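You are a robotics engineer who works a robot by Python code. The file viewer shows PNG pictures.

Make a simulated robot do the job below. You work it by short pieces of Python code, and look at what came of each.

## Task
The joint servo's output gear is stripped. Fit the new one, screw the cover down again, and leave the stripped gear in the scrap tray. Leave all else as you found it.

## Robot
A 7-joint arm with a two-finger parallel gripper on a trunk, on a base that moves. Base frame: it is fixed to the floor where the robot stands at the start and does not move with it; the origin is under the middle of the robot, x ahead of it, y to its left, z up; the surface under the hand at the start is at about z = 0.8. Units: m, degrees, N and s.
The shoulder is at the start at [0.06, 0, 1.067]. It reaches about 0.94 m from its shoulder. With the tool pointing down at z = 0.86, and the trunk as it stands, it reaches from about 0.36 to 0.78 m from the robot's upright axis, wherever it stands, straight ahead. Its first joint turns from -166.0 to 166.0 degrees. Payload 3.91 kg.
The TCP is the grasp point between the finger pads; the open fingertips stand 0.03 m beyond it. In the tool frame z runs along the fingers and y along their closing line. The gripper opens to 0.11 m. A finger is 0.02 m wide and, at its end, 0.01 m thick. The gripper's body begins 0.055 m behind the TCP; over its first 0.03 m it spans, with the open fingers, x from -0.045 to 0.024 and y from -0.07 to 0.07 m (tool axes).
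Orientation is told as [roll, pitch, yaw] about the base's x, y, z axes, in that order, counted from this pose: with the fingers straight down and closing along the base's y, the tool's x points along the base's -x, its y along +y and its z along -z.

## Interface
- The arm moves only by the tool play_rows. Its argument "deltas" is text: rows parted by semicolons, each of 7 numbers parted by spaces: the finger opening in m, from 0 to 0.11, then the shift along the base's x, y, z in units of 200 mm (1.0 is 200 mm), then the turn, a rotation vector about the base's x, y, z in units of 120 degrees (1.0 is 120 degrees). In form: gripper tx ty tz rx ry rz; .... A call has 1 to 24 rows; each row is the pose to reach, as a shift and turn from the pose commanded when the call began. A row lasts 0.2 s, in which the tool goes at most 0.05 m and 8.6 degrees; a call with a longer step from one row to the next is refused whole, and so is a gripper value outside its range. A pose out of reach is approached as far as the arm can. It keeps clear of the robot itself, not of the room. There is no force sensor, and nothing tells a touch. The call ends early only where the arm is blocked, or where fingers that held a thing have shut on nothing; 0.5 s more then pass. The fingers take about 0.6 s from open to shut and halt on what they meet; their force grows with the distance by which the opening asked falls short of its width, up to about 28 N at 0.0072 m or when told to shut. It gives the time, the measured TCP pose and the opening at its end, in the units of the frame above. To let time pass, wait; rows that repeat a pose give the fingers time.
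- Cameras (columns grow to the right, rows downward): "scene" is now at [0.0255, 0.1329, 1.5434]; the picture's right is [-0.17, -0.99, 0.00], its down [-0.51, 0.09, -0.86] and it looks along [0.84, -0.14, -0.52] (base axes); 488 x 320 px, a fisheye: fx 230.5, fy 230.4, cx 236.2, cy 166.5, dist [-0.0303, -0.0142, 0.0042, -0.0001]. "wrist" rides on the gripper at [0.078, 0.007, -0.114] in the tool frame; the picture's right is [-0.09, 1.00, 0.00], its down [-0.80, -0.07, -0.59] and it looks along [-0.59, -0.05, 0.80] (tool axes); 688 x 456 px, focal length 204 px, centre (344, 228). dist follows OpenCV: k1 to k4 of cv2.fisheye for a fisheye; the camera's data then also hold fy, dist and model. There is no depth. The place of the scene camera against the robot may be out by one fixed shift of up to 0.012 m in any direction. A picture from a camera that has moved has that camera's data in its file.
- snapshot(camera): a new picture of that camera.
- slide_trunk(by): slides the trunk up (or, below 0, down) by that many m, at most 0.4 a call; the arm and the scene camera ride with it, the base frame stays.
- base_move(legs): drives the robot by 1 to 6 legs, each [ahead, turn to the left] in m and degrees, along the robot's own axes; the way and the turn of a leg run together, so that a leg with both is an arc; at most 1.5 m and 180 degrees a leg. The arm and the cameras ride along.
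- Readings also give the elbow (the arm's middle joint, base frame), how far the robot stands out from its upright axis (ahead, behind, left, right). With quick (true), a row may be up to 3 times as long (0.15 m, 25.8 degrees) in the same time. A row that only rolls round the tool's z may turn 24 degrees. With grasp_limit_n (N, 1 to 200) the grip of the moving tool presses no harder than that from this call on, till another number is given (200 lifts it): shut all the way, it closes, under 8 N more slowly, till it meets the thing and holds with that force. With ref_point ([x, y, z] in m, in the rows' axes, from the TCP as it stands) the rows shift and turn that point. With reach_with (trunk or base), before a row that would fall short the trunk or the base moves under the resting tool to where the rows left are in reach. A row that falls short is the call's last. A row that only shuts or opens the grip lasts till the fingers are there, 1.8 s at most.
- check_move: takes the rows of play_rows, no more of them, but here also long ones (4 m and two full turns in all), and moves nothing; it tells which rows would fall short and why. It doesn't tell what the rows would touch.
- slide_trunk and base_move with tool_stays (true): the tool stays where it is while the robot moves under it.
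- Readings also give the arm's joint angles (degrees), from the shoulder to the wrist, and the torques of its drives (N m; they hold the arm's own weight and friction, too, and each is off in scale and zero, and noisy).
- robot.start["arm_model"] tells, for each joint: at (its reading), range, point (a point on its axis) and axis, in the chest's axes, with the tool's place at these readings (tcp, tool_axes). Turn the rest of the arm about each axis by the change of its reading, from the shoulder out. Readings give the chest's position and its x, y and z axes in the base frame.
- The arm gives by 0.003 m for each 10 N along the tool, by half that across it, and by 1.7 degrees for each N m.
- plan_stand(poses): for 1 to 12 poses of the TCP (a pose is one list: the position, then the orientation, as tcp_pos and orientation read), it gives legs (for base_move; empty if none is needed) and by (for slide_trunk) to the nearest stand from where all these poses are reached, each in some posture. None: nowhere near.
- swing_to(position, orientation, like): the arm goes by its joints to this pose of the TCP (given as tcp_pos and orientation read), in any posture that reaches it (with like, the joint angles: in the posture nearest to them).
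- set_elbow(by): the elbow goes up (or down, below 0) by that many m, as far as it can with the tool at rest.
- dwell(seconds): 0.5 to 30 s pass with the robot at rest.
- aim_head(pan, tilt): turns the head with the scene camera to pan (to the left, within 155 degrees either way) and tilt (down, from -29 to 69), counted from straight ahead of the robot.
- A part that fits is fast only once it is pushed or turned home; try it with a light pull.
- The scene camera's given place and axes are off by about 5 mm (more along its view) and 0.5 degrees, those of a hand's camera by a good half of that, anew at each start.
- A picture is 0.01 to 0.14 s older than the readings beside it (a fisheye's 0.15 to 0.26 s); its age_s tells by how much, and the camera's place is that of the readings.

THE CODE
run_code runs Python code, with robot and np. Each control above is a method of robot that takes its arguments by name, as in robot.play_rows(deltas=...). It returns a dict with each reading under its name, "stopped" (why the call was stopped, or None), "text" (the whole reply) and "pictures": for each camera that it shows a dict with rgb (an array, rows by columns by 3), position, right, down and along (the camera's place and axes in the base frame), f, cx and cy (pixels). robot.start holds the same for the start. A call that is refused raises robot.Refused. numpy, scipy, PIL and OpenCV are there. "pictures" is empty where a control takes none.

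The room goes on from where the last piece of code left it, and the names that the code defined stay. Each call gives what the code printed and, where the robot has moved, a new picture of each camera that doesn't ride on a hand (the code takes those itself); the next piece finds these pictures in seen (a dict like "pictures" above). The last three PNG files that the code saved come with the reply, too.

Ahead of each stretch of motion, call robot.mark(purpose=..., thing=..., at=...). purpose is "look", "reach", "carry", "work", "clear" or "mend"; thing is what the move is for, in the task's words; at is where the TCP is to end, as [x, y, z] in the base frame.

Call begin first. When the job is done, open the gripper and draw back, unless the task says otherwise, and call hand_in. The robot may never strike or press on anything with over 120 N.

Request:
begin()

```text
The code runs in /workdir/runs/start0.
clock: 0.0
tcp_pos: [0.4035, 0.082, 1.0553]
orientation: [-0.1, 0.0, 0.1]
width: 0.11
joint angles: [-14.2, 2.4, -0.8, 125.5, 0.0, 52.1, 13.4]
joint torques: [0.28, -10.22, -0.18, -7.13, -0.02, 0.06, -0.02]
elbow: [0.1109, 0.0136, 1.4448]
trunk travel left (down, up): [-0.512, 0.098]
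robot x, y, heading: [0.0008, -0.0031, -0.1]
stands out: [0.456, 0.25, 0.258, 0.258]
chest position: [-0.0001, 0.0008, 1.0654]
chest axes: [[1.0, 0.0, 0.0], [0.0, 1.0, -0.0001], [0.0, 0.0001, 1.0]]
head pan, tilt: [-9.6, 31.0]
at 0 s; pictures: scene
```

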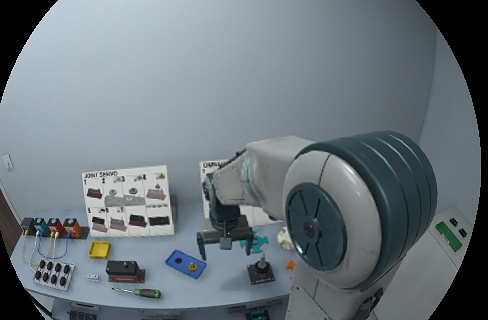

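```python
from PIL import Image
import cv2
print(robot.start.keys())
print(robot.start['arm_model'])
s=robot.snapshot(camera='scene'); w=robot.snapshot(camera='wrist')
ps=s['pictures']['scene']; pw=w['pictures']['wrist']
print({k:v for k,v in ps.items() if k!='rgb'})
print({k:v for k,v in pw.items() if k!='rgb'})
Image.fromarray(ps['rgb'][150:320,0:320]).resize((1600,850),Image.LANCZOS).save('s.png')
Image.fromarray(pw['rgb']).resize((1376,912),Image.LANCZOS).save('w.png')
```

```text
dict_keys(['stopped', 'text', 'clock', 'tcp_pos', 'orientation', 'width', 'joint angles', 'joint torques', 'elbow', 'trunk travel left (down, up)', 'robot x, y, heading', 'stands out', 'chest position', 'chest axes', 'head pan, tilt', 'pictures', 'arm_model'])
{'at': [-14.24, 2.42, -0.85, 125.48, 0.05, 52.1, 13.37], 'range': [[-164.0, 164.0], [-84.0, 118.0], [-147.0, 147.0], [2.0, 147.0], [-164.0, 164.0], [-115.0, 115.0], [-172.0, 172.0]], 'point': [[0.06, -0.0001, -0.1599], [0.06, -0.0001, 0.0001], [0.0646, 0.0011, 0.114], [0.1122, 0.0125, 0.3781], [0.2208, 0.0384, 0.3392], [0.4035, 0.0818, 0.193], [0.4035, 0.0818, 0.123]], 'axis': [[0.0, 0.0001, -1.0], [-0.246, 0.9693, 0.0001], [0.0408, 0.0103, 0.9991], [-0.2317, 0.9728, -0.0005], [0.7678, 0.1825, -0.6142], [-0.2312, 0.9729, 0.0001], [0.0001, 0.0001, -1.0]], 'slides': [False, False, False, False, False, False, False], 'tcp': [0.4035, 0.0818, -0.012], 'tool_axes': [[-1.0, 0.0, -0.0001], [0.0, 1.0, 0.0001], [0.0001, 0.0001, -1.0]]}
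{'position': array([0.0255, 0.1329, 1.5434]), 'right': array([-1.666e-01, -9.860e-01,  1.000e-04]), 'down': array([-0.5083,  0.0858, -0.8569]), 'along': array([ 0.8449, -0.1428, -0.5155]), 'f': 230.5, 'cx': 236.2, 'cy': 166.5, 'fy': 230.4, 'dist': array([-0.0303, -0.0142,  0.0042, -0.0001]), 'model': 'fisheye', 'age_s': 0.203}
{'position': array([0.3247, 0.0887, 1.1695]), 'right': array([8.90e-02, 9.96e-01, 6.00e-04]), 'down': array([ 0.8003, -0.0719,  0.5952]), 'along': array([ 0.5929, -0.0525, -0.8035]), 'f': 204.4, 'cx': 344.0, 'cy': 228.0, 'age_s': 0.045}
at 0 s; pictures: s.png, w.png
```

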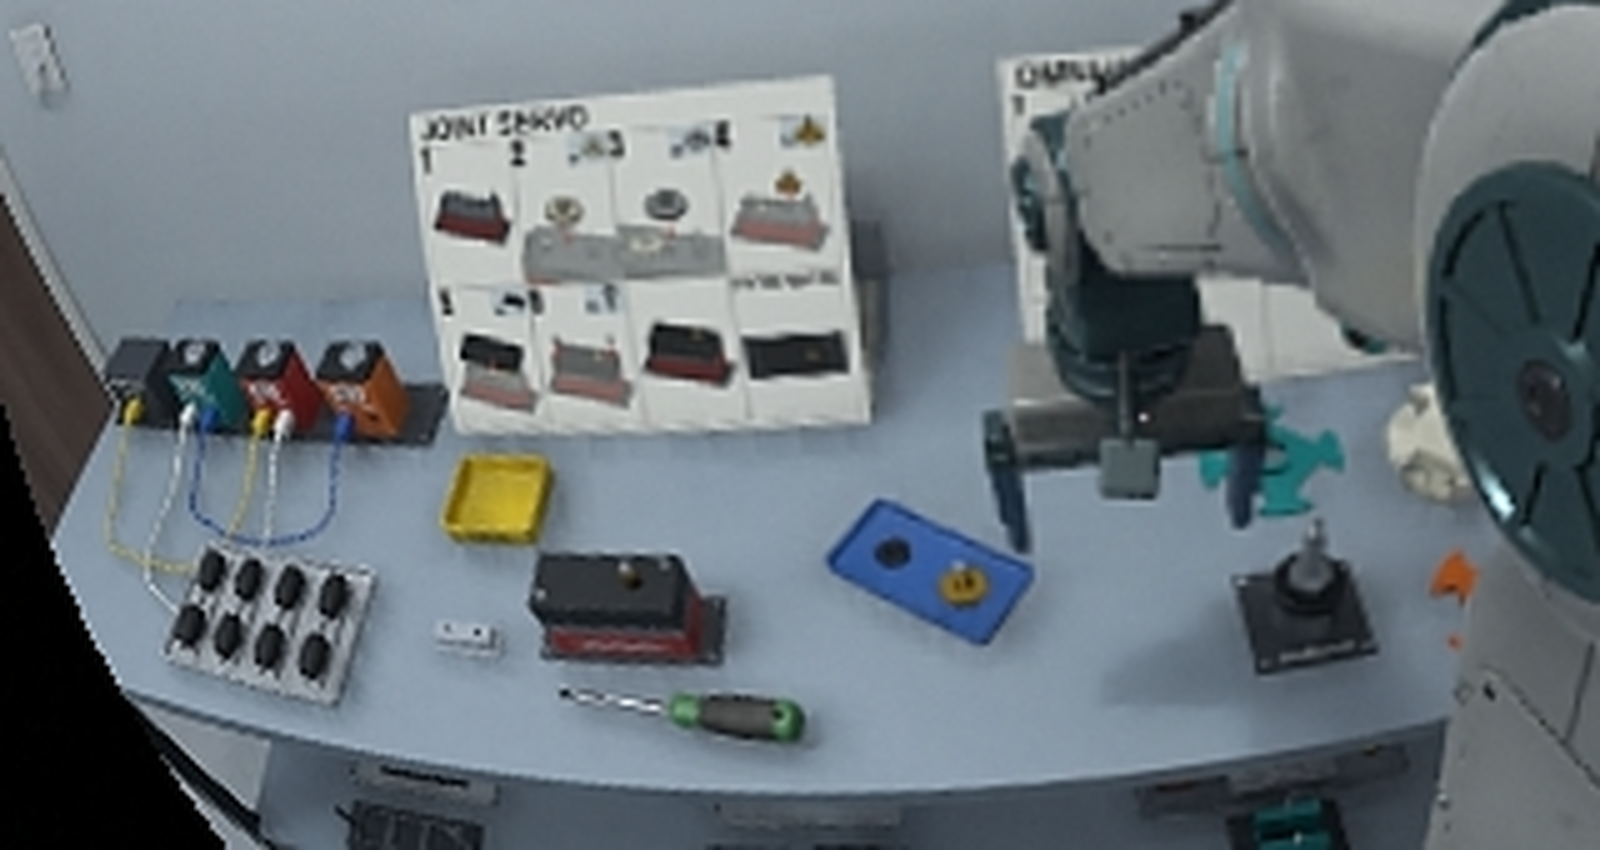

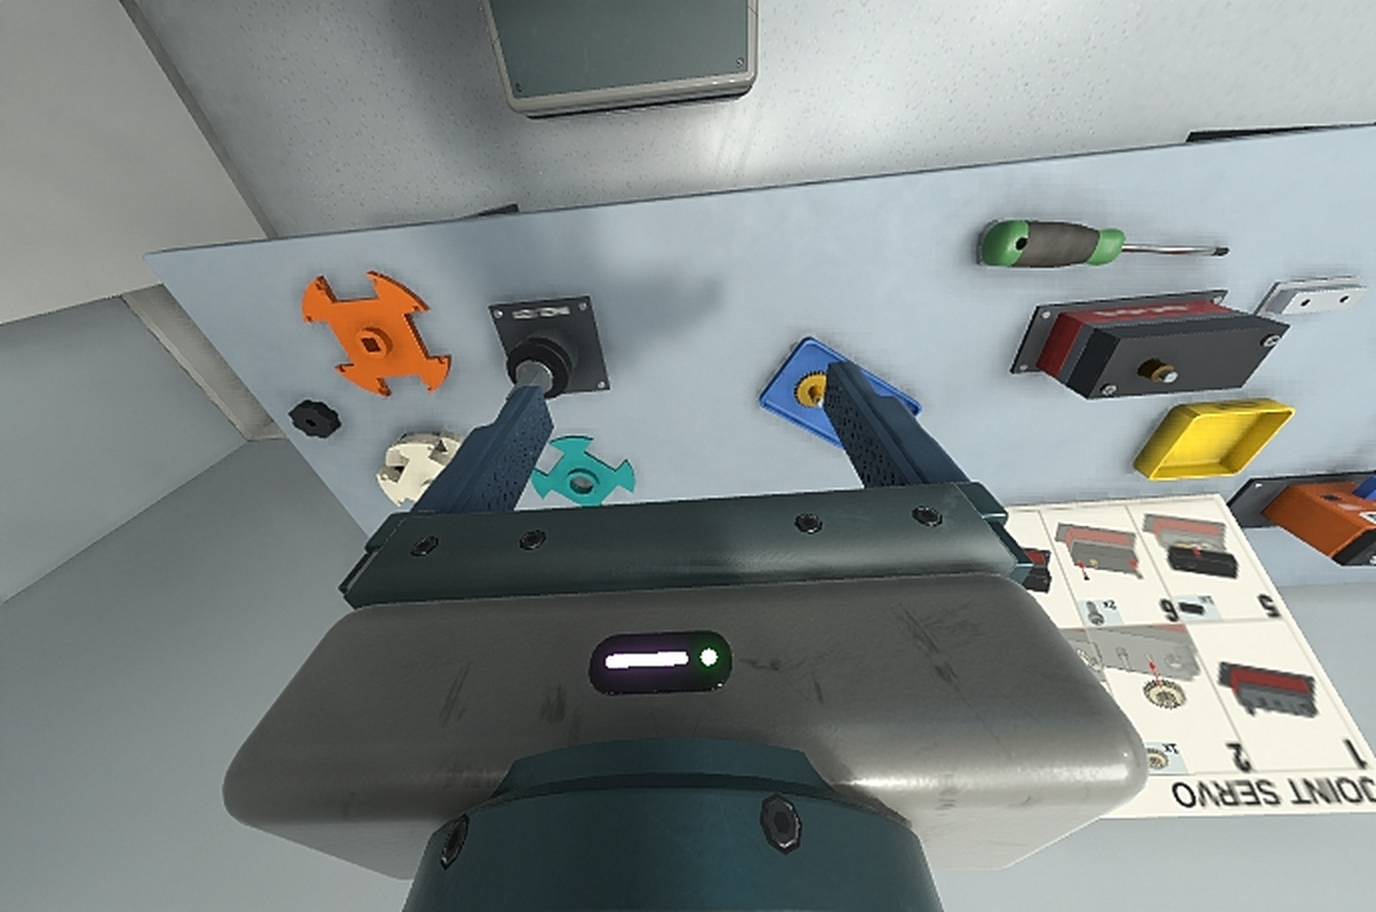

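```python
from scipy.spatial.transform import Rotation as Rot
import pickle
def camR(p): return np.array([p['right'],p['down'],p['along']],float).T
def ray(p,u,v):
    if p.get('model')=='fisheye':
        K=np.array([[p['f'],0,p['cx']],[0,p['fy'],p['cy']],[0,0,1.]])
        x=cv2.fisheye.undistortPoints(np.array([[[u,v]]],float),K,np.array(p['dist'],float))[0,0]
    else: x=[(u-p['cx'])/p['f'],(v-p['cy'])/p['f']]
    d=camR(p)@np.array([x[0],x[1],1.]); return d/np.linalg.norm(d)
def onz(p,u,v,z):
    d=ray(p,u,v); o=np.array(p['position']); return o+d*(z-o[2])/d[2]
def proj(p,P):
    P=np.asarray(P,float); c=(P-np.array(p['position']))@camR(p)
    if p.get('model')=='fisheye':
        r=np.hypot(c[...,0],c[...,1]); th=np.arctan2(r,c[...,2]); k=p['dist']
        td=th*(1+k[0]*th**2+k[1]*th**4+k[2]*th**6+k[3]*th**8)
        return np.stack([p['cx']+p['f']*td*c[...,0]/r,p['cy']+p['fy']*td*c[...,1]/r],-1)
    return np.stack([p['cx']+p['f']*c[...,0]/c[...,2],p['cy']+p['f']*c[...,1]/c[...,2]],-1)
def tri(obs):
    A=np.zeros((3,3));b=np.zeros(3)
    for p,u,v in obs:
        d=ray(p,u,v);M=np.eye(3)-np.outer(d,d);A+=M;b+=M@np.array(p['position'])
    X=np.linalg.solve(A,b)
    return X,[np.round(proj(p,X)-[u,v],1) for p,u,v in obs]
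def snap(cam='wrist',n=4):
    L=[robot.snapshot(camera=cam) for _ in range(n)]
    p=dict(L[-1]['pictures'][cam]); p['rgb']=np.mean([l['pictures'][cam]['rgb'].astype(float) for l in L],0).round().astype(np.uint8)
    p['rd']={k:v for k,v in L[-1].items() if k!='pictures'}
    return p
def crop(p,u0,v0,u1,v1,name,s=None,grid=20,gamma=1):
    from PIL import ImageDraw
    s=s or max(1,int(min(1400/(u1-u0),1000/(v1-v0))))
    a=p['rgb'][v0:v1,u0:u1]
    if gamma!=1: a=(255*(a/255.)**gamma).astype(np.uint8)
    im=Image.fromarray(a).resize((a.shape[1]*s,a.shape[0]*s),Image.BICUBIC); d=ImageDraw.Draw(im)
    if grid:
        for u in range(-(-u0//grid)*grid,u1,grid): x=(u-u0+.5)*s; d.line([x,0,x,8],fill='red'); d.text((x+2,8),str(u),fill='red')
        for v in range(-(-v0//grid)*grid,v1,grid): y=(v-v0+.5)*s; d.line([0,y,8,y],fill='red'); d.text((10,y-5),str(v),fill='red')
    im.save(name); return s
def ortho(p,z,x0,x1,y0,y1,name=None,res=0.0005,grid=0.02,gamma=1):
    from PIL import ImageDraw
    xs=np.arange(x1,x0,-res); ys=np.arange(y1,y0,-res)
    X,Y=np.meshgrid(xs,ys,indexing='ij'); uv=proj(p,np.stack([X,Y,np.full_like(X,z)],-1)).astype(np.float32)
    a=cv2.remap(p['rgb'],uv[...,0],uv[...,1],cv2.INTER_CUBIC)
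    if gamma!=1: a=(255*(a/255.)**gamma).astype(np.uint8)
    im=Image.fromarray(a); d=ImageDraw.Draw(im)
    if grid:
        gx=np.arange(np.ceil(x0/grid)*grid,x1,grid); gy=np.arange(np.ceil(y0/grid)*grid,y1,grid)
        for x in gx: d.text((2,(x1-x)/res-5),'%.3f'%x,fill='red')
        for y in gy: d.text(((y1-y)/res-12,2),'%.3f'%y,fill='red')
        for x in gx:
            for y in gy:
                c,r=(y1-y)/res,(x1-x)/res; d.line([c-2,r,c+2,r],fill='red'); d.line([c,r-2,c,r+2],fill='red')
    if name: im.save(name)
    return im
np.set_printoptions(precision=4,suppress=True)
S0=snap('scene',8); W0=snap('wrist',6)
print(W0['rd'])
def so(x,y): return (S0,x/5-.5,y/5+150-.5)
def wo(x,y): return (W0,x/2-.5,y/2-.5)
for n,a,b in [('tip',(562,692),(1228,251)),('shaft',(627,567),(1168,377)),('hole1',(450,632),(1345,300)),('hole2',(478,634),(1306,304)),('sdhole',(779,715),(1021,243)),('screwA',(662,565),(1108,390)),('screwB',(541,594),(1272,341))]:
    print(n,*tri([so(*a),wo(*b)]))
ortho(W0,0.8,0.2,0.7,0.0,0.75,'o1.png',res=0.0006,grid=0.05)
ortho(S0,0.8,0.2,0.8,0.0,0.9,'o2.png',res=0.0007,grid=0.05)
crop(W0,480,90,688,250,'c.png')
```

```text
{'stopped': None, 'text': 'taken', 'taken': ''}
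tip [0.4361 0.5368 0.7956] [array([0.9, 1.9]), array([2.3, 4.3])]
shaft [0.5082 0.4615 0.8712] [array([0.5, 1.9]), array([1.3, 4.3])]
hole1 [0.4822 0.652  0.8047] [array([0.4, 1.4]), array([1.2, 3.2])]
hole2 [0.4842 0.6249 0.8021] [array([0.4, 1.4]), array([1.3, 3.2])]
sdhole [0.4094 0.3467 0.8189] [array([1.6, 2. ]), array([3.7, 4.6])]
screwA [0.5294 0.4442 0.8474] [array([0.4, 1.5]), array([0.9, 3.3])]
screwB [0.4884 0.537  0.8607] [array([0.4, 1.7]), array([1.3, 4. ])]
at 0 s; pictures: o1.png, o2.png, c.png
```

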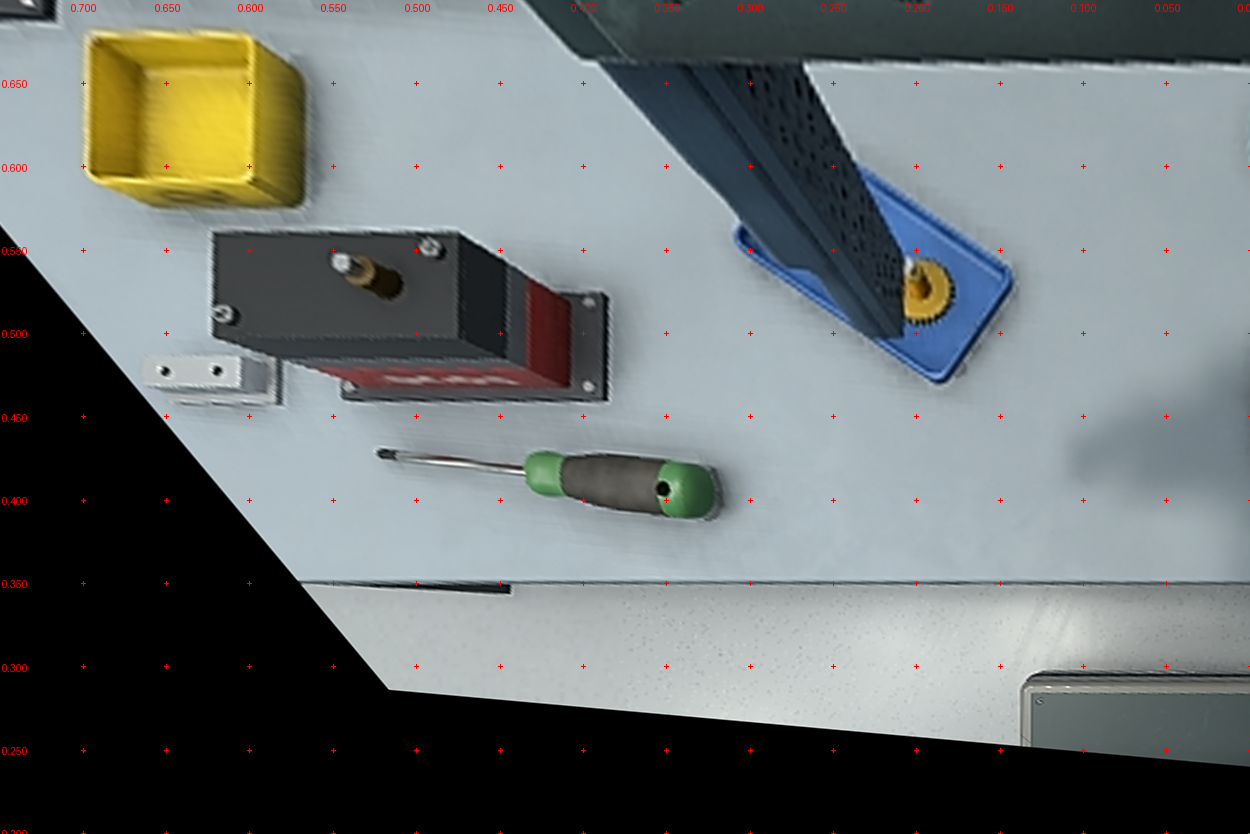

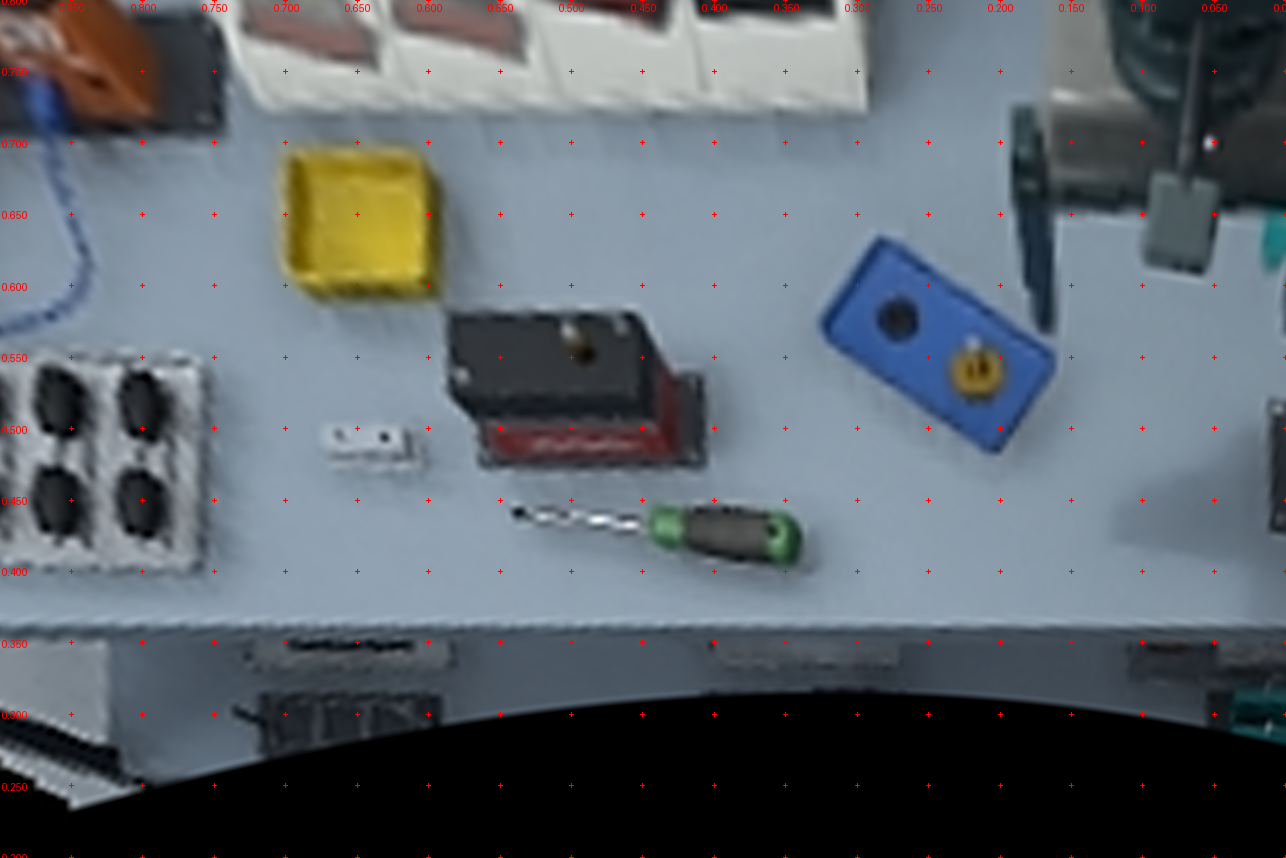

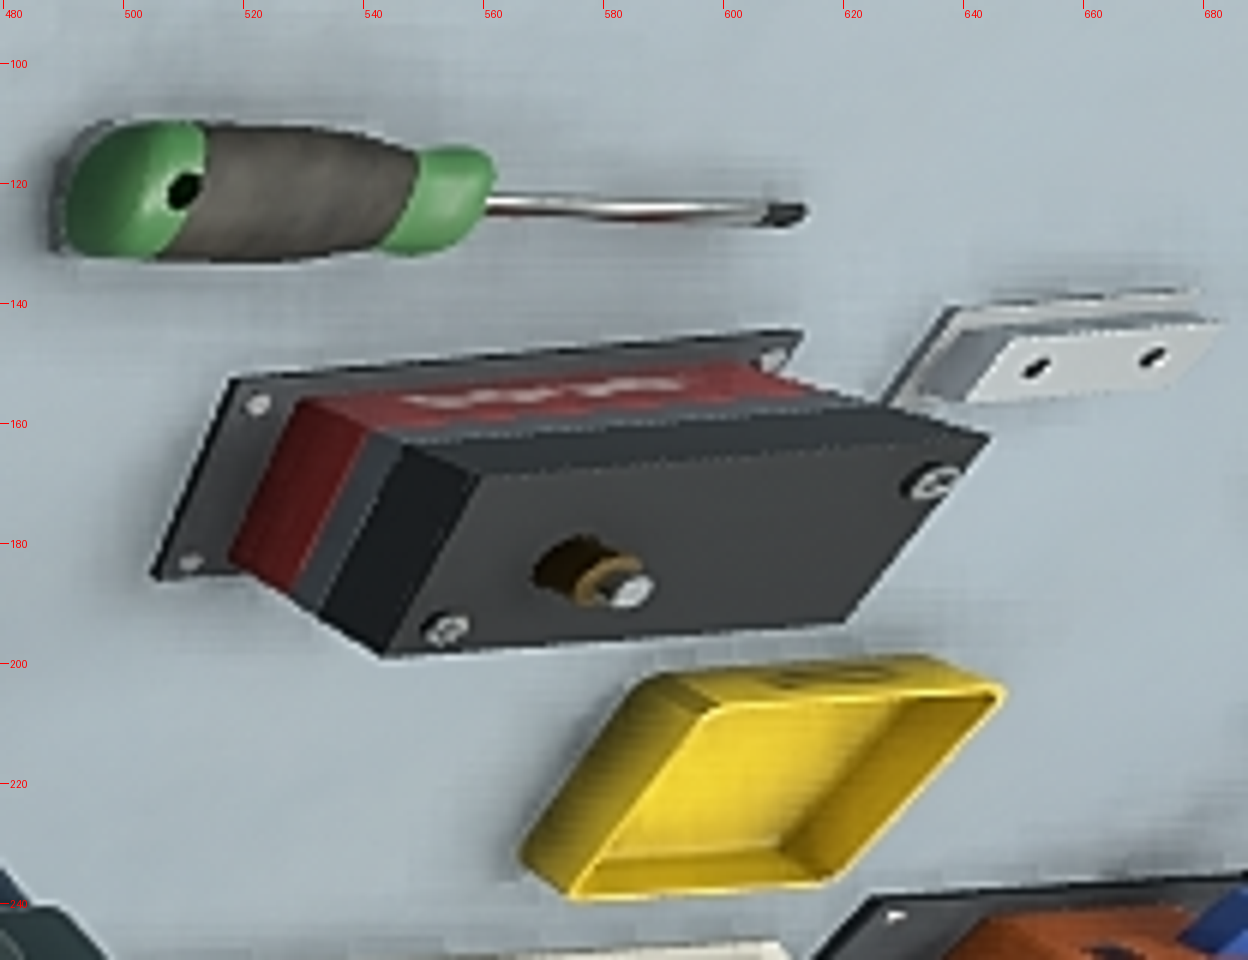

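```python
print(robot.plan_stand(poses=[[0.63,0.63,0.87,0,0,0],[0.48,0.64,1.03,0,0,0],[0.53,0.21,0.84,0,0,0],[0.41,0.35,0.825,65,0,0],[0.49,0.54,1.03,-25,0,0]]))
robot.mark(purpose='look',thing='joint servo and the floor beside the bench',at=[0.4035,0.082,1.0553])
r=robot.aim_head(pan=55,tilt=52); print(r['text'])
S1=snap('scene',8)
crop(S1,0,0,488,320,'s.png',s=3)
```

```text
{'stopped': None, 'text': 'legs: [[0.0, 76.0], [0.3092, 0.0], [0.0, -76.0]]\nby: 0.0', 'legs': [[0.0, 76.0], [0.3092, 0.0], [0.0, -76.0]], 'by': 0.0, 'pictures': {}}
clock: 1.8
tcp_pos: [0.4035, 0.082, 1.0553]
orientation: [-0.1, 0.0, 0.1]
width: 0.11
joint angles: [-14.2, 2.4, -0.8, 125.5, 0.0, 52.1, 13.4]
joint torques: [0.12, -10.48, 0.11, -7.17, -0.01, 0.06, -0.02]
elbow: [0.1109, 0.0136, 1.4448]
trunk travel left (down, up): [-0.512, 0.098]
robot x, y, heading: [0.0008, -0.0031, -0.1]
stands out: [0.456, 0.25, 0.28, 0.258]
chest position: [-0.0001, 0.0008, 1.0654]
chest axes: [[1.0, 0.0, 0.0], [0.0, 1.0, -0.0001], [0.0, 0.0001, 1.0]]
head pan, tilt: [55.0, 52.0]
at 2 s; pictures: scene, s.png
```

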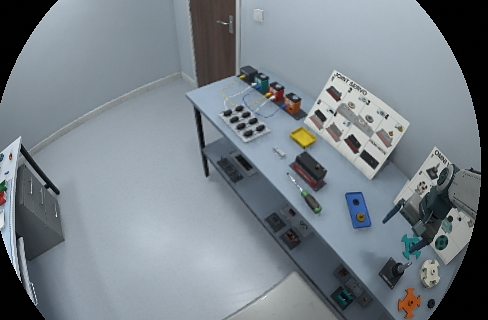

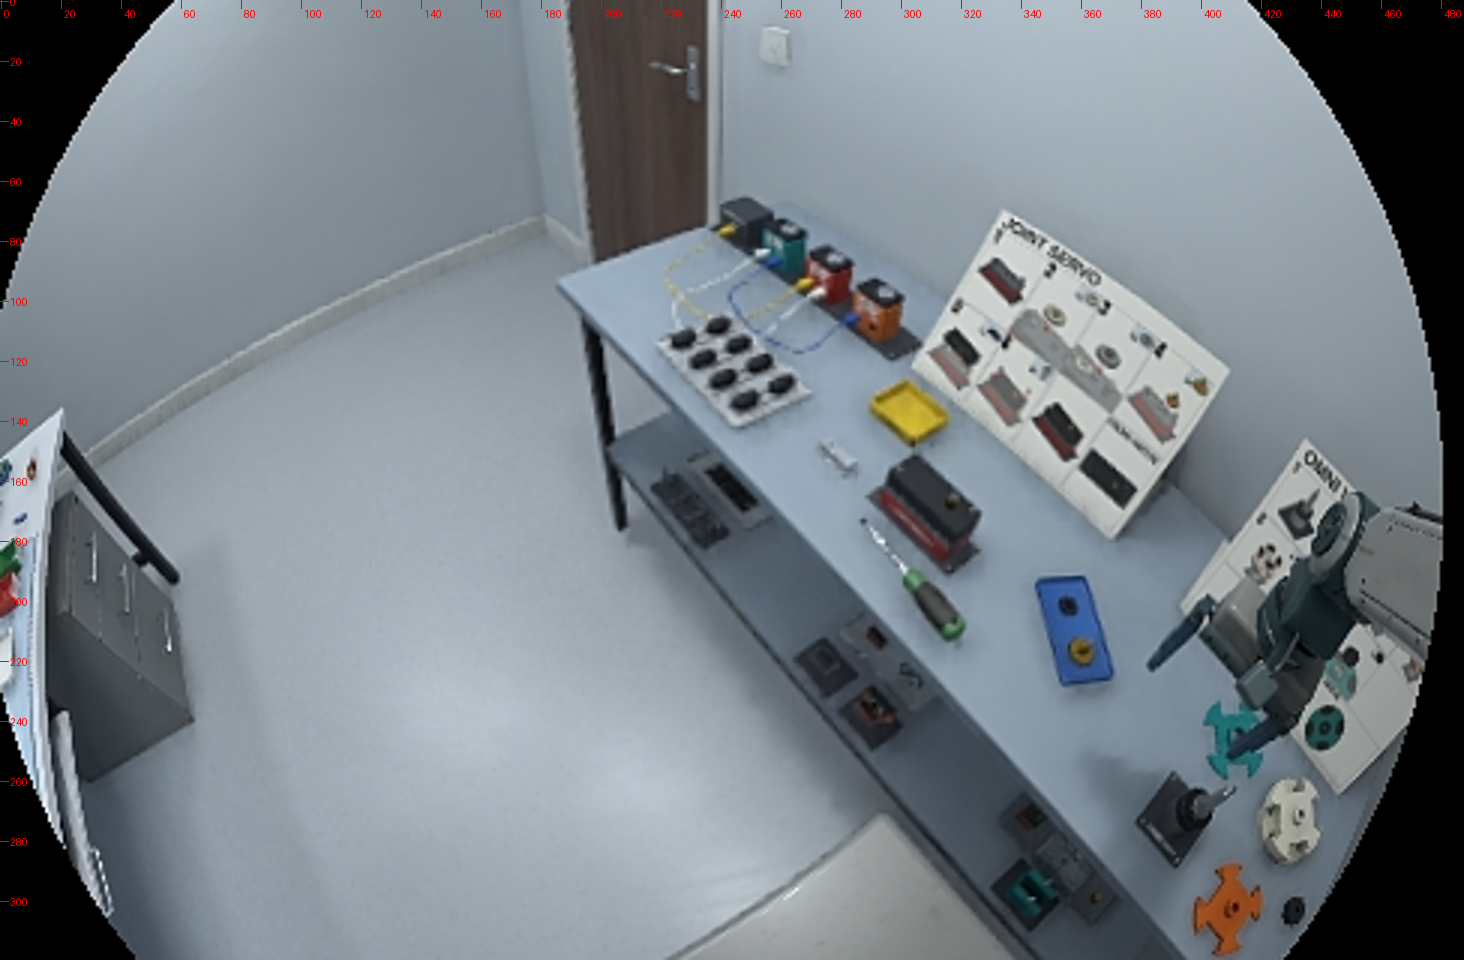

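```python
f3=lambda x,y:(x/3-.5,y/3-.5)
print('leg',onz(S1,*f3(622,528),0))
for z in (0.2,0.25,0.3,0.35,0.4): print(z,'shelf',onz(S1,*f3(608,452),z),onz(S1,*f3(830,750),z),'base corner',onz(S1,*f3(885,815),z),onz(S1,*f3(670,958),z),onz(S1,*f3(1010,958),z),'wr',onz(W0,377,44,z),onz(W0,257,55,z))
print('desk',onz(S1,*f3(193,718),0),onz(S1,*f3(178,580),0), onz(S1,*f3(62,410),0.75))
AM=robot.start['arm_model']
AX=np.array(AM['axis']);AX/=np.linalg.norm(AX,axis=1)[:,None];PT=np.array(AM['point']);Q0=np.array(AM['at']);RG=np.array(AM['range'])
RD=np.diag([-1.,1,-1])
def fk(q,chest=np.zeros(3),Rc=np.eye(3),pts=False):
    R=np.eye(3);t=np.zeros(3);P=[]
    for i in range(7):
        P.append(Rc@(R@PT[i]+t)+chest)
        Ri=Rot.from_rotvec(AX[i]*np.radians(q[i]-Q0[i])).as_matrix()
        t=t+R@(PT[i]-Ri@PT[i]);R=R@Ri
    out=Rc@(R@np.array(AM['tcp'])+t)+chest,Rc@R@RD
    return out+(np.array(P),) if pts else out
from scipy.optimize import least_squares
def ik(p,R,q0,chest,Rc=np.eye(3)):
    def f(q):
        a,b=fk(q,chest,Rc); return np.r_[(a-p)*100,Rot.from_matrix(b@R.T).as_rotvec()*20,(q-q0)*0.0005]
    s=least_squares(f,np.clip(q0,RG[:,0]+.1,RG[:,1]-.1),bounds=(RG[:,0],RG[:,1])); return s.x,np.linalg.norm(s.fun[:6])
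def o2R(o): return Rot.from_euler('xyz',o,degrees=True).as_matrix()@RD
def R2o(R): return Rot.from_matrix(R@RD).as_euler('xyz',degrees=True)
def Rz(a): return Rot.from_euler('z',a,degrees=True).as_matrix()
def Ry(a): return Rot.from_euler('y',a,degrees=True).as_matrix()
def Rx(a): return Rot.from_euler('x',a,degrees=True).as_matrix()
# tool leaning toward its camera side (tool +x) by 'lean', with yaw
def TR(yaw,lean): return Rz(yaw)@Ry(lean)@RD
print(TR(-96,65))
for yb in (0.35,0.42):
    ch=np.array([0,yb,1.0674]); print('yb',yb)
    q=Q0.copy()
    for s in np.linspace(0,1,8):
        q,e=ik(np.array([0.4035,yb+.082,1.055])*(1-s)+s*np.array([0.405,0.345,0.824]),TR(-96*s+12*s,65*s),q,ch)
    print('grasp',q.round(),round(e,3),fk(q,ch,pts=True)[2][[3,5]])
    for sc in ([0.525,0.43],[0.485,0.535],[0.48,0.63]):
        q=Q0.copy();q[6]=165
        for yaw in range(-150,181,55):
            q,e=ik(np.r_[sc,1.04],TR(yaw,-23),q,ch); print(sc,yaw,q.round(),round(e,3))
```

```text
leg [0.4009 1.2468 0.    ]
0.2 shelf [0.4363 1.3395 0.2   ] [0.3959 0.4136 0.2   ] base corner [0.3955 0.2394 0.2   ] [-0.0932  0.2508  0.2   ] [ 0.394  -0.1684  0.2   ] wr [0.2428 0.214  0.2   ] [ 0.234  -0.2194  0.2   ]
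0.25 shelf [0.4186 1.2967 0.25  ] [0.3797 0.4062 0.25  ] base corner [0.3793 0.2386 0.25  ] [-0.0907  0.2496  0.25  ] [ 0.3779 -0.1536  0.25  ] wr [0.247  0.2075 0.25  ] [ 0.2387 -0.2036  0.25  ]
0.3 shelf [0.4009 1.254  0.3   ] [0.3635 0.3988 0.3   ] base corner [0.3632 0.2379 0.3   ] [-0.0882  0.2484  0.3   ] [ 0.3618 -0.1388  0.3   ] wr [0.2512 0.201  0.3   ] [ 0.2433 -0.1877  0.3   ]
0.35 shelf [0.3831 1.2112 0.35  ] [0.3473 0.3914 0.35  ] base corner [0.347  0.2371 0.35  ] [-0.0857  0.2473  0.35  ] [ 0.3457 -0.1239  0.35  ] wr [0.2555 0.1946 0.35  ] [ 0.248  -0.1718  0.35  ]
0.4 shelf [0.3654 1.1684 0.4   ] [0.3312 0.3839 0.4   ] base corner [0.3308 0.2363 0.4   ] [-0.0832  0.2461  0.4   ] [ 0.3296 -0.1091  0.4   ] wr [0.2597 0.1881 0.4   ] [ 0.2527 -0.1559  0.4   ]
desk [-0.9903  1.3859  0.    ] [-0.9595  1.9134  0.    ] [-0.9194  1.9429  0.75  ]
[[ 0.0442  0.9945  0.0947]
 [ 0.4203 -0.1045  0.9013]
 [ 0.9063  0.     -0.4226]]
yb 0.35
grasp [ 27.  55.  -1. 118.  55.  69.   5.] 0.0 [[0.3575 0.1999 1.254 ]
 [0.4244 0.1602 0.9106]]
[0.525, 0.43] -150 [-15.  31.  -3.  90.  -6.  81. 164.] 0.0
[0.525, 0.43] -95 [-15.  24.   5. 101. -25.  67. 127.] 0.0
[0.525, 0.43] -40 [ -8.  15.  12. 116. -34.  43.  83.] 0.0
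[0.525, 0.43] 15 [ 28.  13.  41. 121. -16.  26.   9.] 0.0
[0.525, 0.43] 70 [ 54.  35.  72. 113. -19.  43. -47.] 0.0
[0.525, 0.43] 125 [ 46.  51.  76.  98. -28.  73. -90.] 0.0
[0.525, 0.43] 180 [  35.   58.   79.   89.  -40.   97. -133.] 0.0
[0.485, 0.535] -150 [-30.  30.  -8.  91.   1.  82. 172.] 0.0
[0.485, 0.535] -95 [-32.  25.  -1.  99. -19.  71. 135.] 0.0
[0.485, 0.535] -40 [-28.  16.   6. 114. -32.  48.  95.] 0.0
[0.485, 0.535] 15 [ -6.  10.  21. 123. -18.  26.  26.] 0.0
[0.485, 0.535] 70 [ 40.  27.  68. 118. -14.  36. -38.] 0.0
[0.485, 0.535] 125 [ 36.  46.  75. 103. -23.  64. -81.] 0.0
[0.485, 0.535] 180 [  25.   55.   77.   92.  -35.   90. -122.] 0.0
[0.48, 0.63] -150 [-50.  39. -26.  80.  14.  88. 172.] 0.0
[0.48, 0.63] -95 [-53.  33. -18.  87.  -7.  76. 134.] 0.0
[0.48, 0.63] -40 [-51.  23. -10. 103. -24.  53.  96.] 0.0
[0.48, 0.63] 15 [-33.  15.   5. 115. -20.  30.  38.] 0.0
[0.48, 0.63] 70 [ 10.  23.  46. 112.  -3.  34. -37.] 0.0
[0.48, 0.63] 125 [ 16.  39.  59.  98. -11.  60. -83.] 0.0
[0.48, 0.63] 180 [   7.   50.   63.   83.  -25.   86. -124.] 0.0
yb 0.42
grasp [ 31.  57.  -5. 111.  48.  76.   7.] 0.0 [[0.3474 0.2414 1.2444]
 [0.4244 0.1602 0.9106]]
[0.525, 0.43] -150 [ -9.  29.  -5.  92.  -7.  79. 157.] 0.0
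[0.525, 0.43] -95 [ -9.  22.   2. 105. -26.  63. 120.] 0.0
[0.525, 0.43] -40 [ -0.  13.   9. 118. -32.  38.  73.] 0.0
[0.525, 0.43] 15 [ 42.  14.  46. 122.  -9.  26.  -7.] 0.0
[0.525, 0.43] 70 [ 61.  34.  70. 112. -14.  46. -59.] 0.0
[0.525, 0.43] 125 [  53.   49.   73.   97.  -25.   75. -100.] 0.0
[0.525, 0.43] 180 [  43.   55.   76.   90.  -40.   96. -141.] 0.0
[0.485, 0.535] -150 [-18.  27.  -1.  97.  -4.  79. 169.] 0.0
[0.485, 0.535] -95 [-19.  21.   6. 106. -24.  67. 132.] 0.0
[0.485, 0.535] -40 [-14.  12.  12. 120. -35.  44.  90.] 0.0
[0.485, 0.535] 15 [ 10.   7.  26. 127.  -9.  24.   8.] 0.0
[0.485, 0.535] 70 [ 50.  24.  67. 120.  -4.  37. -55.] 0.0
[0.485, 0.535] 125 [ 44.  41.  71. 106. -18.  65. -93.] 0.0
[0.485, 0.535] 180 [  34.   50.   74.   97.  -32.   89. -132.] 0.0
[0.48, 0.63] -150 [-37.  32. -14.  89.   5.  83. 172.] 0.0
[0.48, 0.63] -95 [-39.  27.  -6.  97. -16.  72. 135.] 0.0
[0.48, 0.63] -40 [-35.  17.   1. 112. -30.  49.  96.] 0.0
[0.48, 0.63] 15 [-15.  11.  15. 122. -19.  27.  30.] 0.0
[0.48, 0.63] 70 [ 33.  24.  63. 117.  -9.  34. -38.] 0.0
[0.48, 0.63] 125 [ 31.  43.  71. 103. -19.  62. -82.] 0.0
[0.48, 0.63] 180 [  21.   53.   74.   91.  -32.   88. -123.] 0.0
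at 2 s; pictures: none, as the robot has not moved
```

```python
robot.mark(purpose='reach',thing='screwdriver by the joint servo',at=[0.40,0.46,1.055])
r=robot.base_move(legs=[[-0.08,90],[0.38,0],[0.08,-90]]); print(r['stopped'],r['robot x, y, heading'])
r=robot.aim_head(pan=-3,tilt=54); print(r['text'])
last=r
PICS={}
def shot(name,cam='wrist',n=5):
    p=snap(cam,n); p['tcp']=np.array(last['tcp_pos']); p['R']=o2R(last['orientation']); p['rd']={k:v for k,v in last.items() if k!='pictures'}; PICS[name]=p; return p
W1=shot('W1');S2=shot('S2','scene',8)
print(W1['R'].T@(W1['position']-W1['tcp']), W1['R'].T@camR(W1))
Image.fromarray(W1['rgb'][::-1,::-1]).resize((1376,912),Image.LANCZOS).save('w.png')
ortho(W1,0.8,0.33,0.7,0.15,0.75,'o1.png',res=0.0004,grid=0.02)
ortho(S2,0.8,0.33,0.7,0.15,0.75,'o2.png',res=0.0004,grid=0.02)
```

```text
None [0.008, 0.3798, -0.4]
clock: 13.3
tcp_pos: [0.4103, 0.4556, 1.055]
orientation: [0.0, 0.0, -0.2]
width: 0.11
joint angles: [-14.2, 2.4, -0.8, 125.5, 0.0, 52.1, 13.4]
joint torques: [0.37, -10.45, -0.03, -7.2, -0.03, 0.05, 0.02]
elbow: [0.1172, 0.3875, 1.4461]
trunk travel left (down, up): [-0.512, 0.098]
robot x, y, heading: [0.008, 0.3798, -0.4]
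stands out: [0.456, 0.25, 0.258, 0.258]
chest position: [0.0059, 0.375, 1.0663]
chest axes: [[1.0, -0.0031, 0.0], [0.0031, 1.0, -0.0001], [0.0, 0.0001, 1.0]]
head pan, tilt: [-3.0, 53.9]
[ 0.0794  0.0079 -0.1125] [[-0.0886 -0.8007 -0.5924]
 [ 0.996  -0.0714 -0.0526]
 [-0.0001 -0.5947  0.8039]]
at 13 s; pictures: scene, w.png, o1.png, o2.png
```

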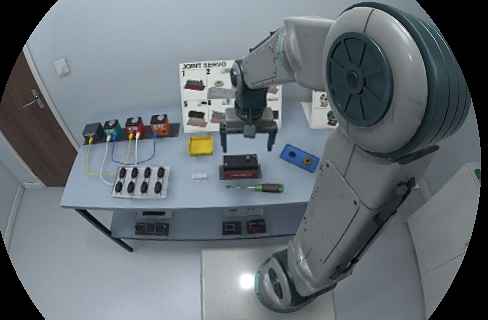

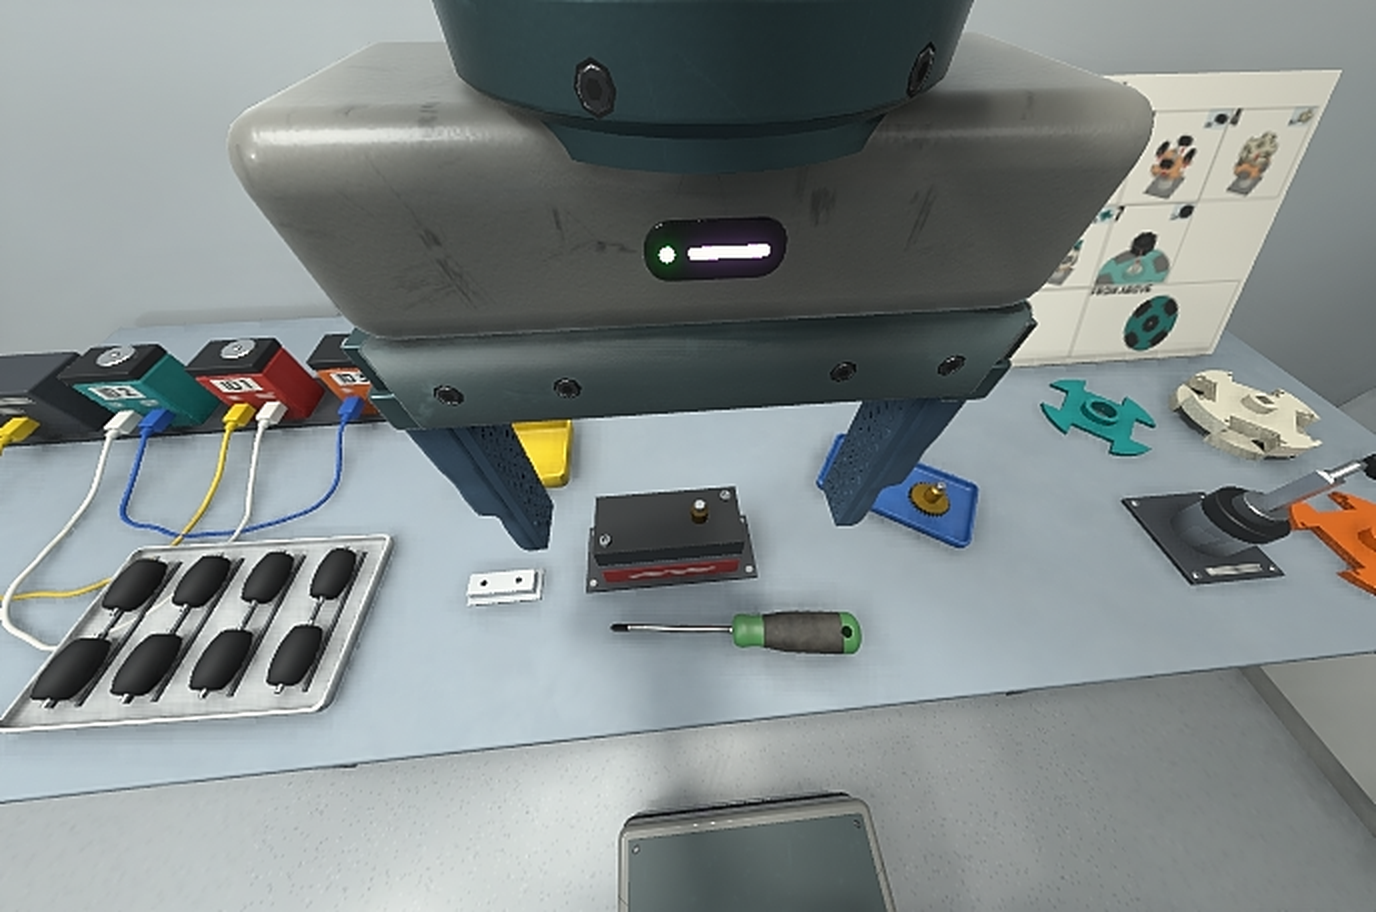

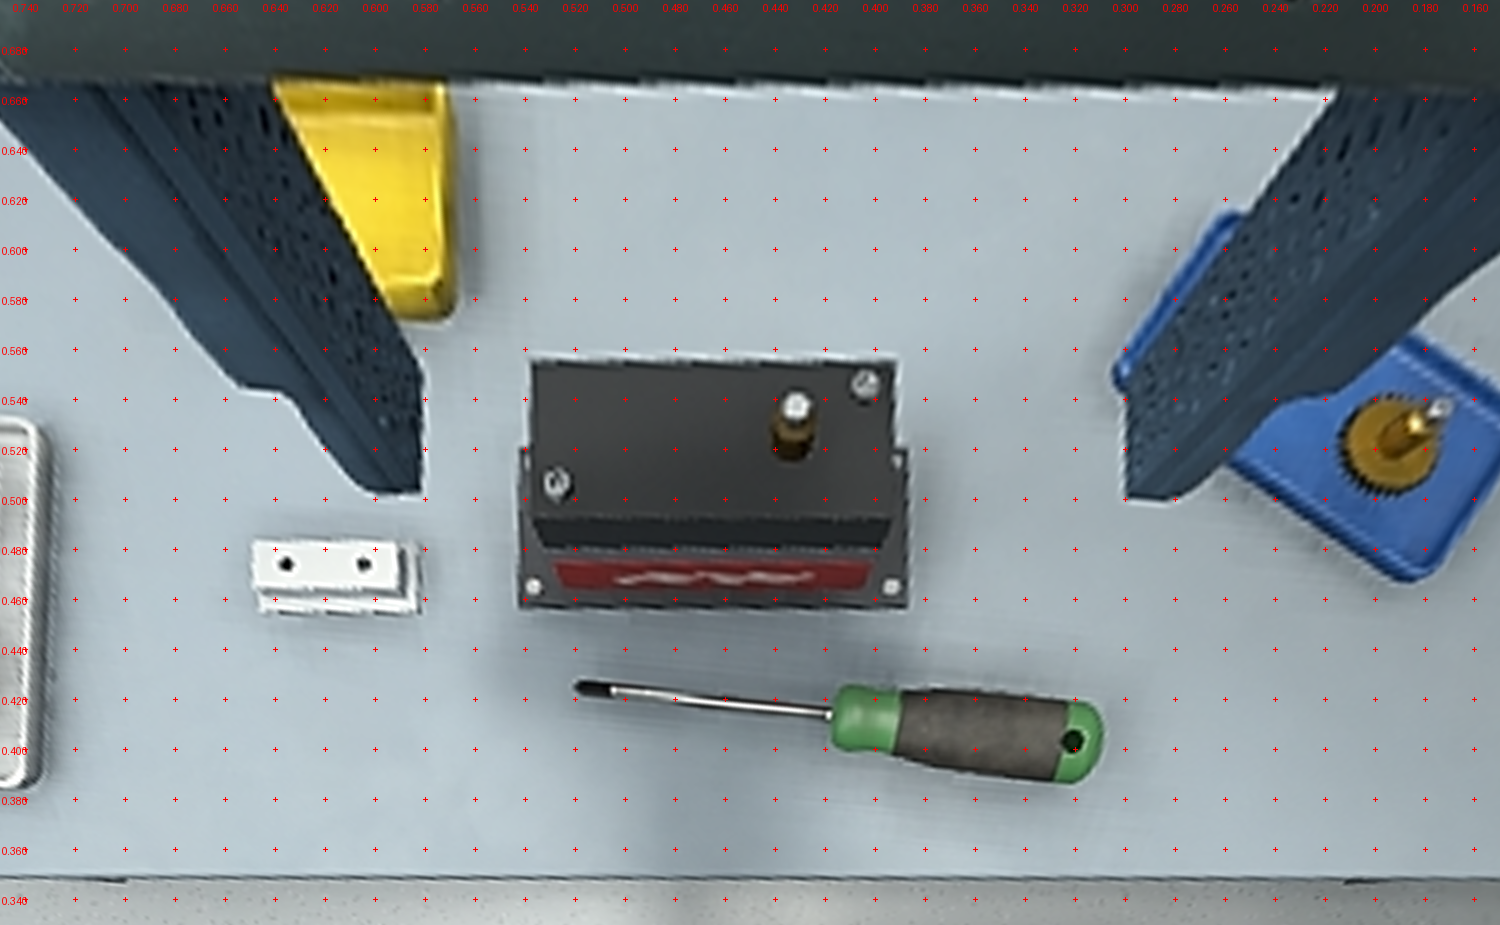

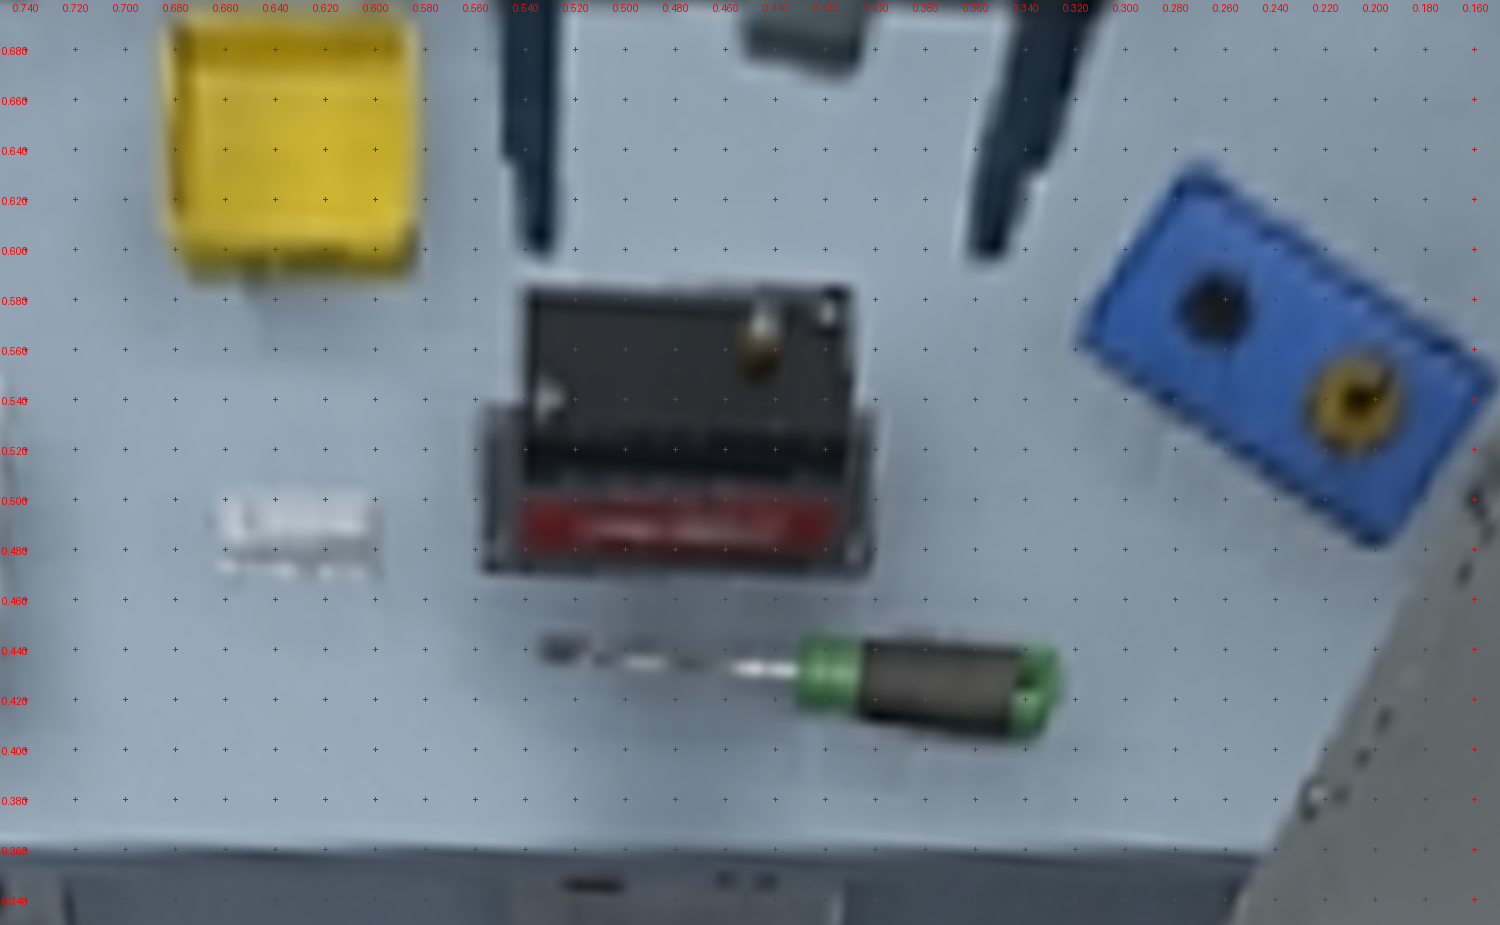

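```python
from scipy.spatial.transform import Slerp
pc=np.array([0.4099,0.4572,1.0551]); 
print(last['tcp_pos'],W1['position'],W1['right'],W0['position'],W0['right'])
pc=np.array(last['tcp_pos'],float); Rc=Rz(-0.18)@RD; gc=0.11
LOG=[]
def ang(A,B): return np.degrees(Rot.from_matrix(A@B.T).magnitude())
def play(poses,**kw):
    global pc,Rc,gc,last
    for k in range(0,len(poses),24):
        ch=poses[k:k+24]
        rows=';'.join('%.5f '%g+' '.join('%.6f'%v for v in np.r_[(p-pc)/0.2,np.degrees(Rot.from_matrix(R@Rc.T).as_rotvec())/120]) for p,R,g in ch)
        last=robot.play_rows(deltas=rows,**kw)
        pc,Rc,gc=np.array(ch[-1][0]),np.array(ch[-1][1]),ch[-1][2]
        LOG.append((pc.copy(),Rc.copy(),{k:v for k,v in last.items() if k!='pictures'}))
        if last['stopped']:
            print('STOPPED',last['text']); pc=np.array(last['tcp_pos'],float);Rc=o2R(last['orientation']); return False
    return True
def rep(s=''):
    print(s,'t',last['clock'],'tcp',last['tcp_pos'],last['orientation'],'w',last['width'],'err mm',((np.array(last['tcp_pos'])-pc)*1000).round(1),'deg',np.degrees(Rot.from_matrix(o2R(last['orientation'])@Rc.T).as_rotvec()).round(2),'q',last['joint angles'],'tau',last['joint torques'])
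def path(wps,v=0.035,w=7.5,ref=np.zeros(3),blend=2,start=None):
    # waypoints (point, R, grip) of the point ref (tool frame); corners rounded, ends eased
    p0,R0,g0=start or (pc,Rc,gc)
    P=[p0+R0@ref]+[np.array(a[0],float) for a in wps];Rs=[R0]+[a[1] for a in wps];G=[g0]+[a[2] for a in wps]
    V=[a[3] if len(a)>3 else v for a in wps]
    T=np.r_[0,np.cumsum([max(np.linalg.norm(P[i+1]-P[i])/V[i],ang(Rs[i+1],Rs[i])/w,(np.linalg.norm(P[i+1]-P[i])+np.radians(ang(Rs[i+1],Rs[i]))*np.linalg.norm(ref))/0.048,0.3) for i in range(len(wps))])]
    n=int(np.ceil(T[-1]+blend*0.75)); sl=Slerp(T,Rot.from_matrix(Rs));P=np.array(P);out=[]
    for t in np.linspace(-blend/2*0.75,T[-1]+blend/2*0.75,n+1)[1:]:
        ts=np.clip(t+np.linspace(-blend/2,blend/2,15)*0.75,0,T[-1])
        p=np.array([np.interp(ts,T,P[:,k]).mean() for k in range(3)]);R=sl(ts).mean().as_matrix()
        out.append((p-R@ref,R,float(np.clip(np.interp(ts,T,G).mean(),0,0.11))))
    return out
def go(wps,kw={},**k):
    ok=play(path(wps,**k),**kw); rep(); return ok
def show(p,name='w.png'): Image.fromarray(p['rgb']).resize((1376,912),Image.LANCZOS).save(name)
robot.mark(purpose='look',thing='cover screws and screw block',at=[0.55,0.52,0.91])
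go([([0.55,0.52,0.91],TR(-25,0),0.11)])
print(last['pictures'].keys())
W2=shot('W2'); show(W2)
print(W2['R'].T@(W2['position']-W2['tcp']), W2['R'].T@camR(W2), Rc.T@(W2['position']-pc))
ortho(W2,0.86,0.45,0.53,0.39,0.54,'o1.png',res=0.0001,grid=0.01)
```

```text
[0.4103, 0.4556, 1.055] [0.3309 0.4638 1.1675] [0.0921 0.9957 0.0001] [0.3247 0.0887 1.1695] [0.089  0.996  0.0006]
 t 15.2 tcp [0.5494, 0.5202, 0.9084] [-0.2, 0.2, -25.0] w 0.11 err mm [-0.6  0.2 -1.6] deg [-0.1   0.27  0.  ] q [-19.7, 35.2, -3.5, 104.3, 3.1, 40.9, 39.2] tau [0.11, -20.78, -0.11, -5.77, -0.01, 0.01, -0.02]
dict_keys([])
[ 0.0778  0.0086 -0.1148] [[-0.0866 -0.8007 -0.5928]
 [ 0.9962 -0.0693 -0.0518]
 [ 0.0005 -0.5951  0.8037]] [ 0.078   0.009  -0.1134]
at 15 s; pictures: scene, w.png, o1.png
```

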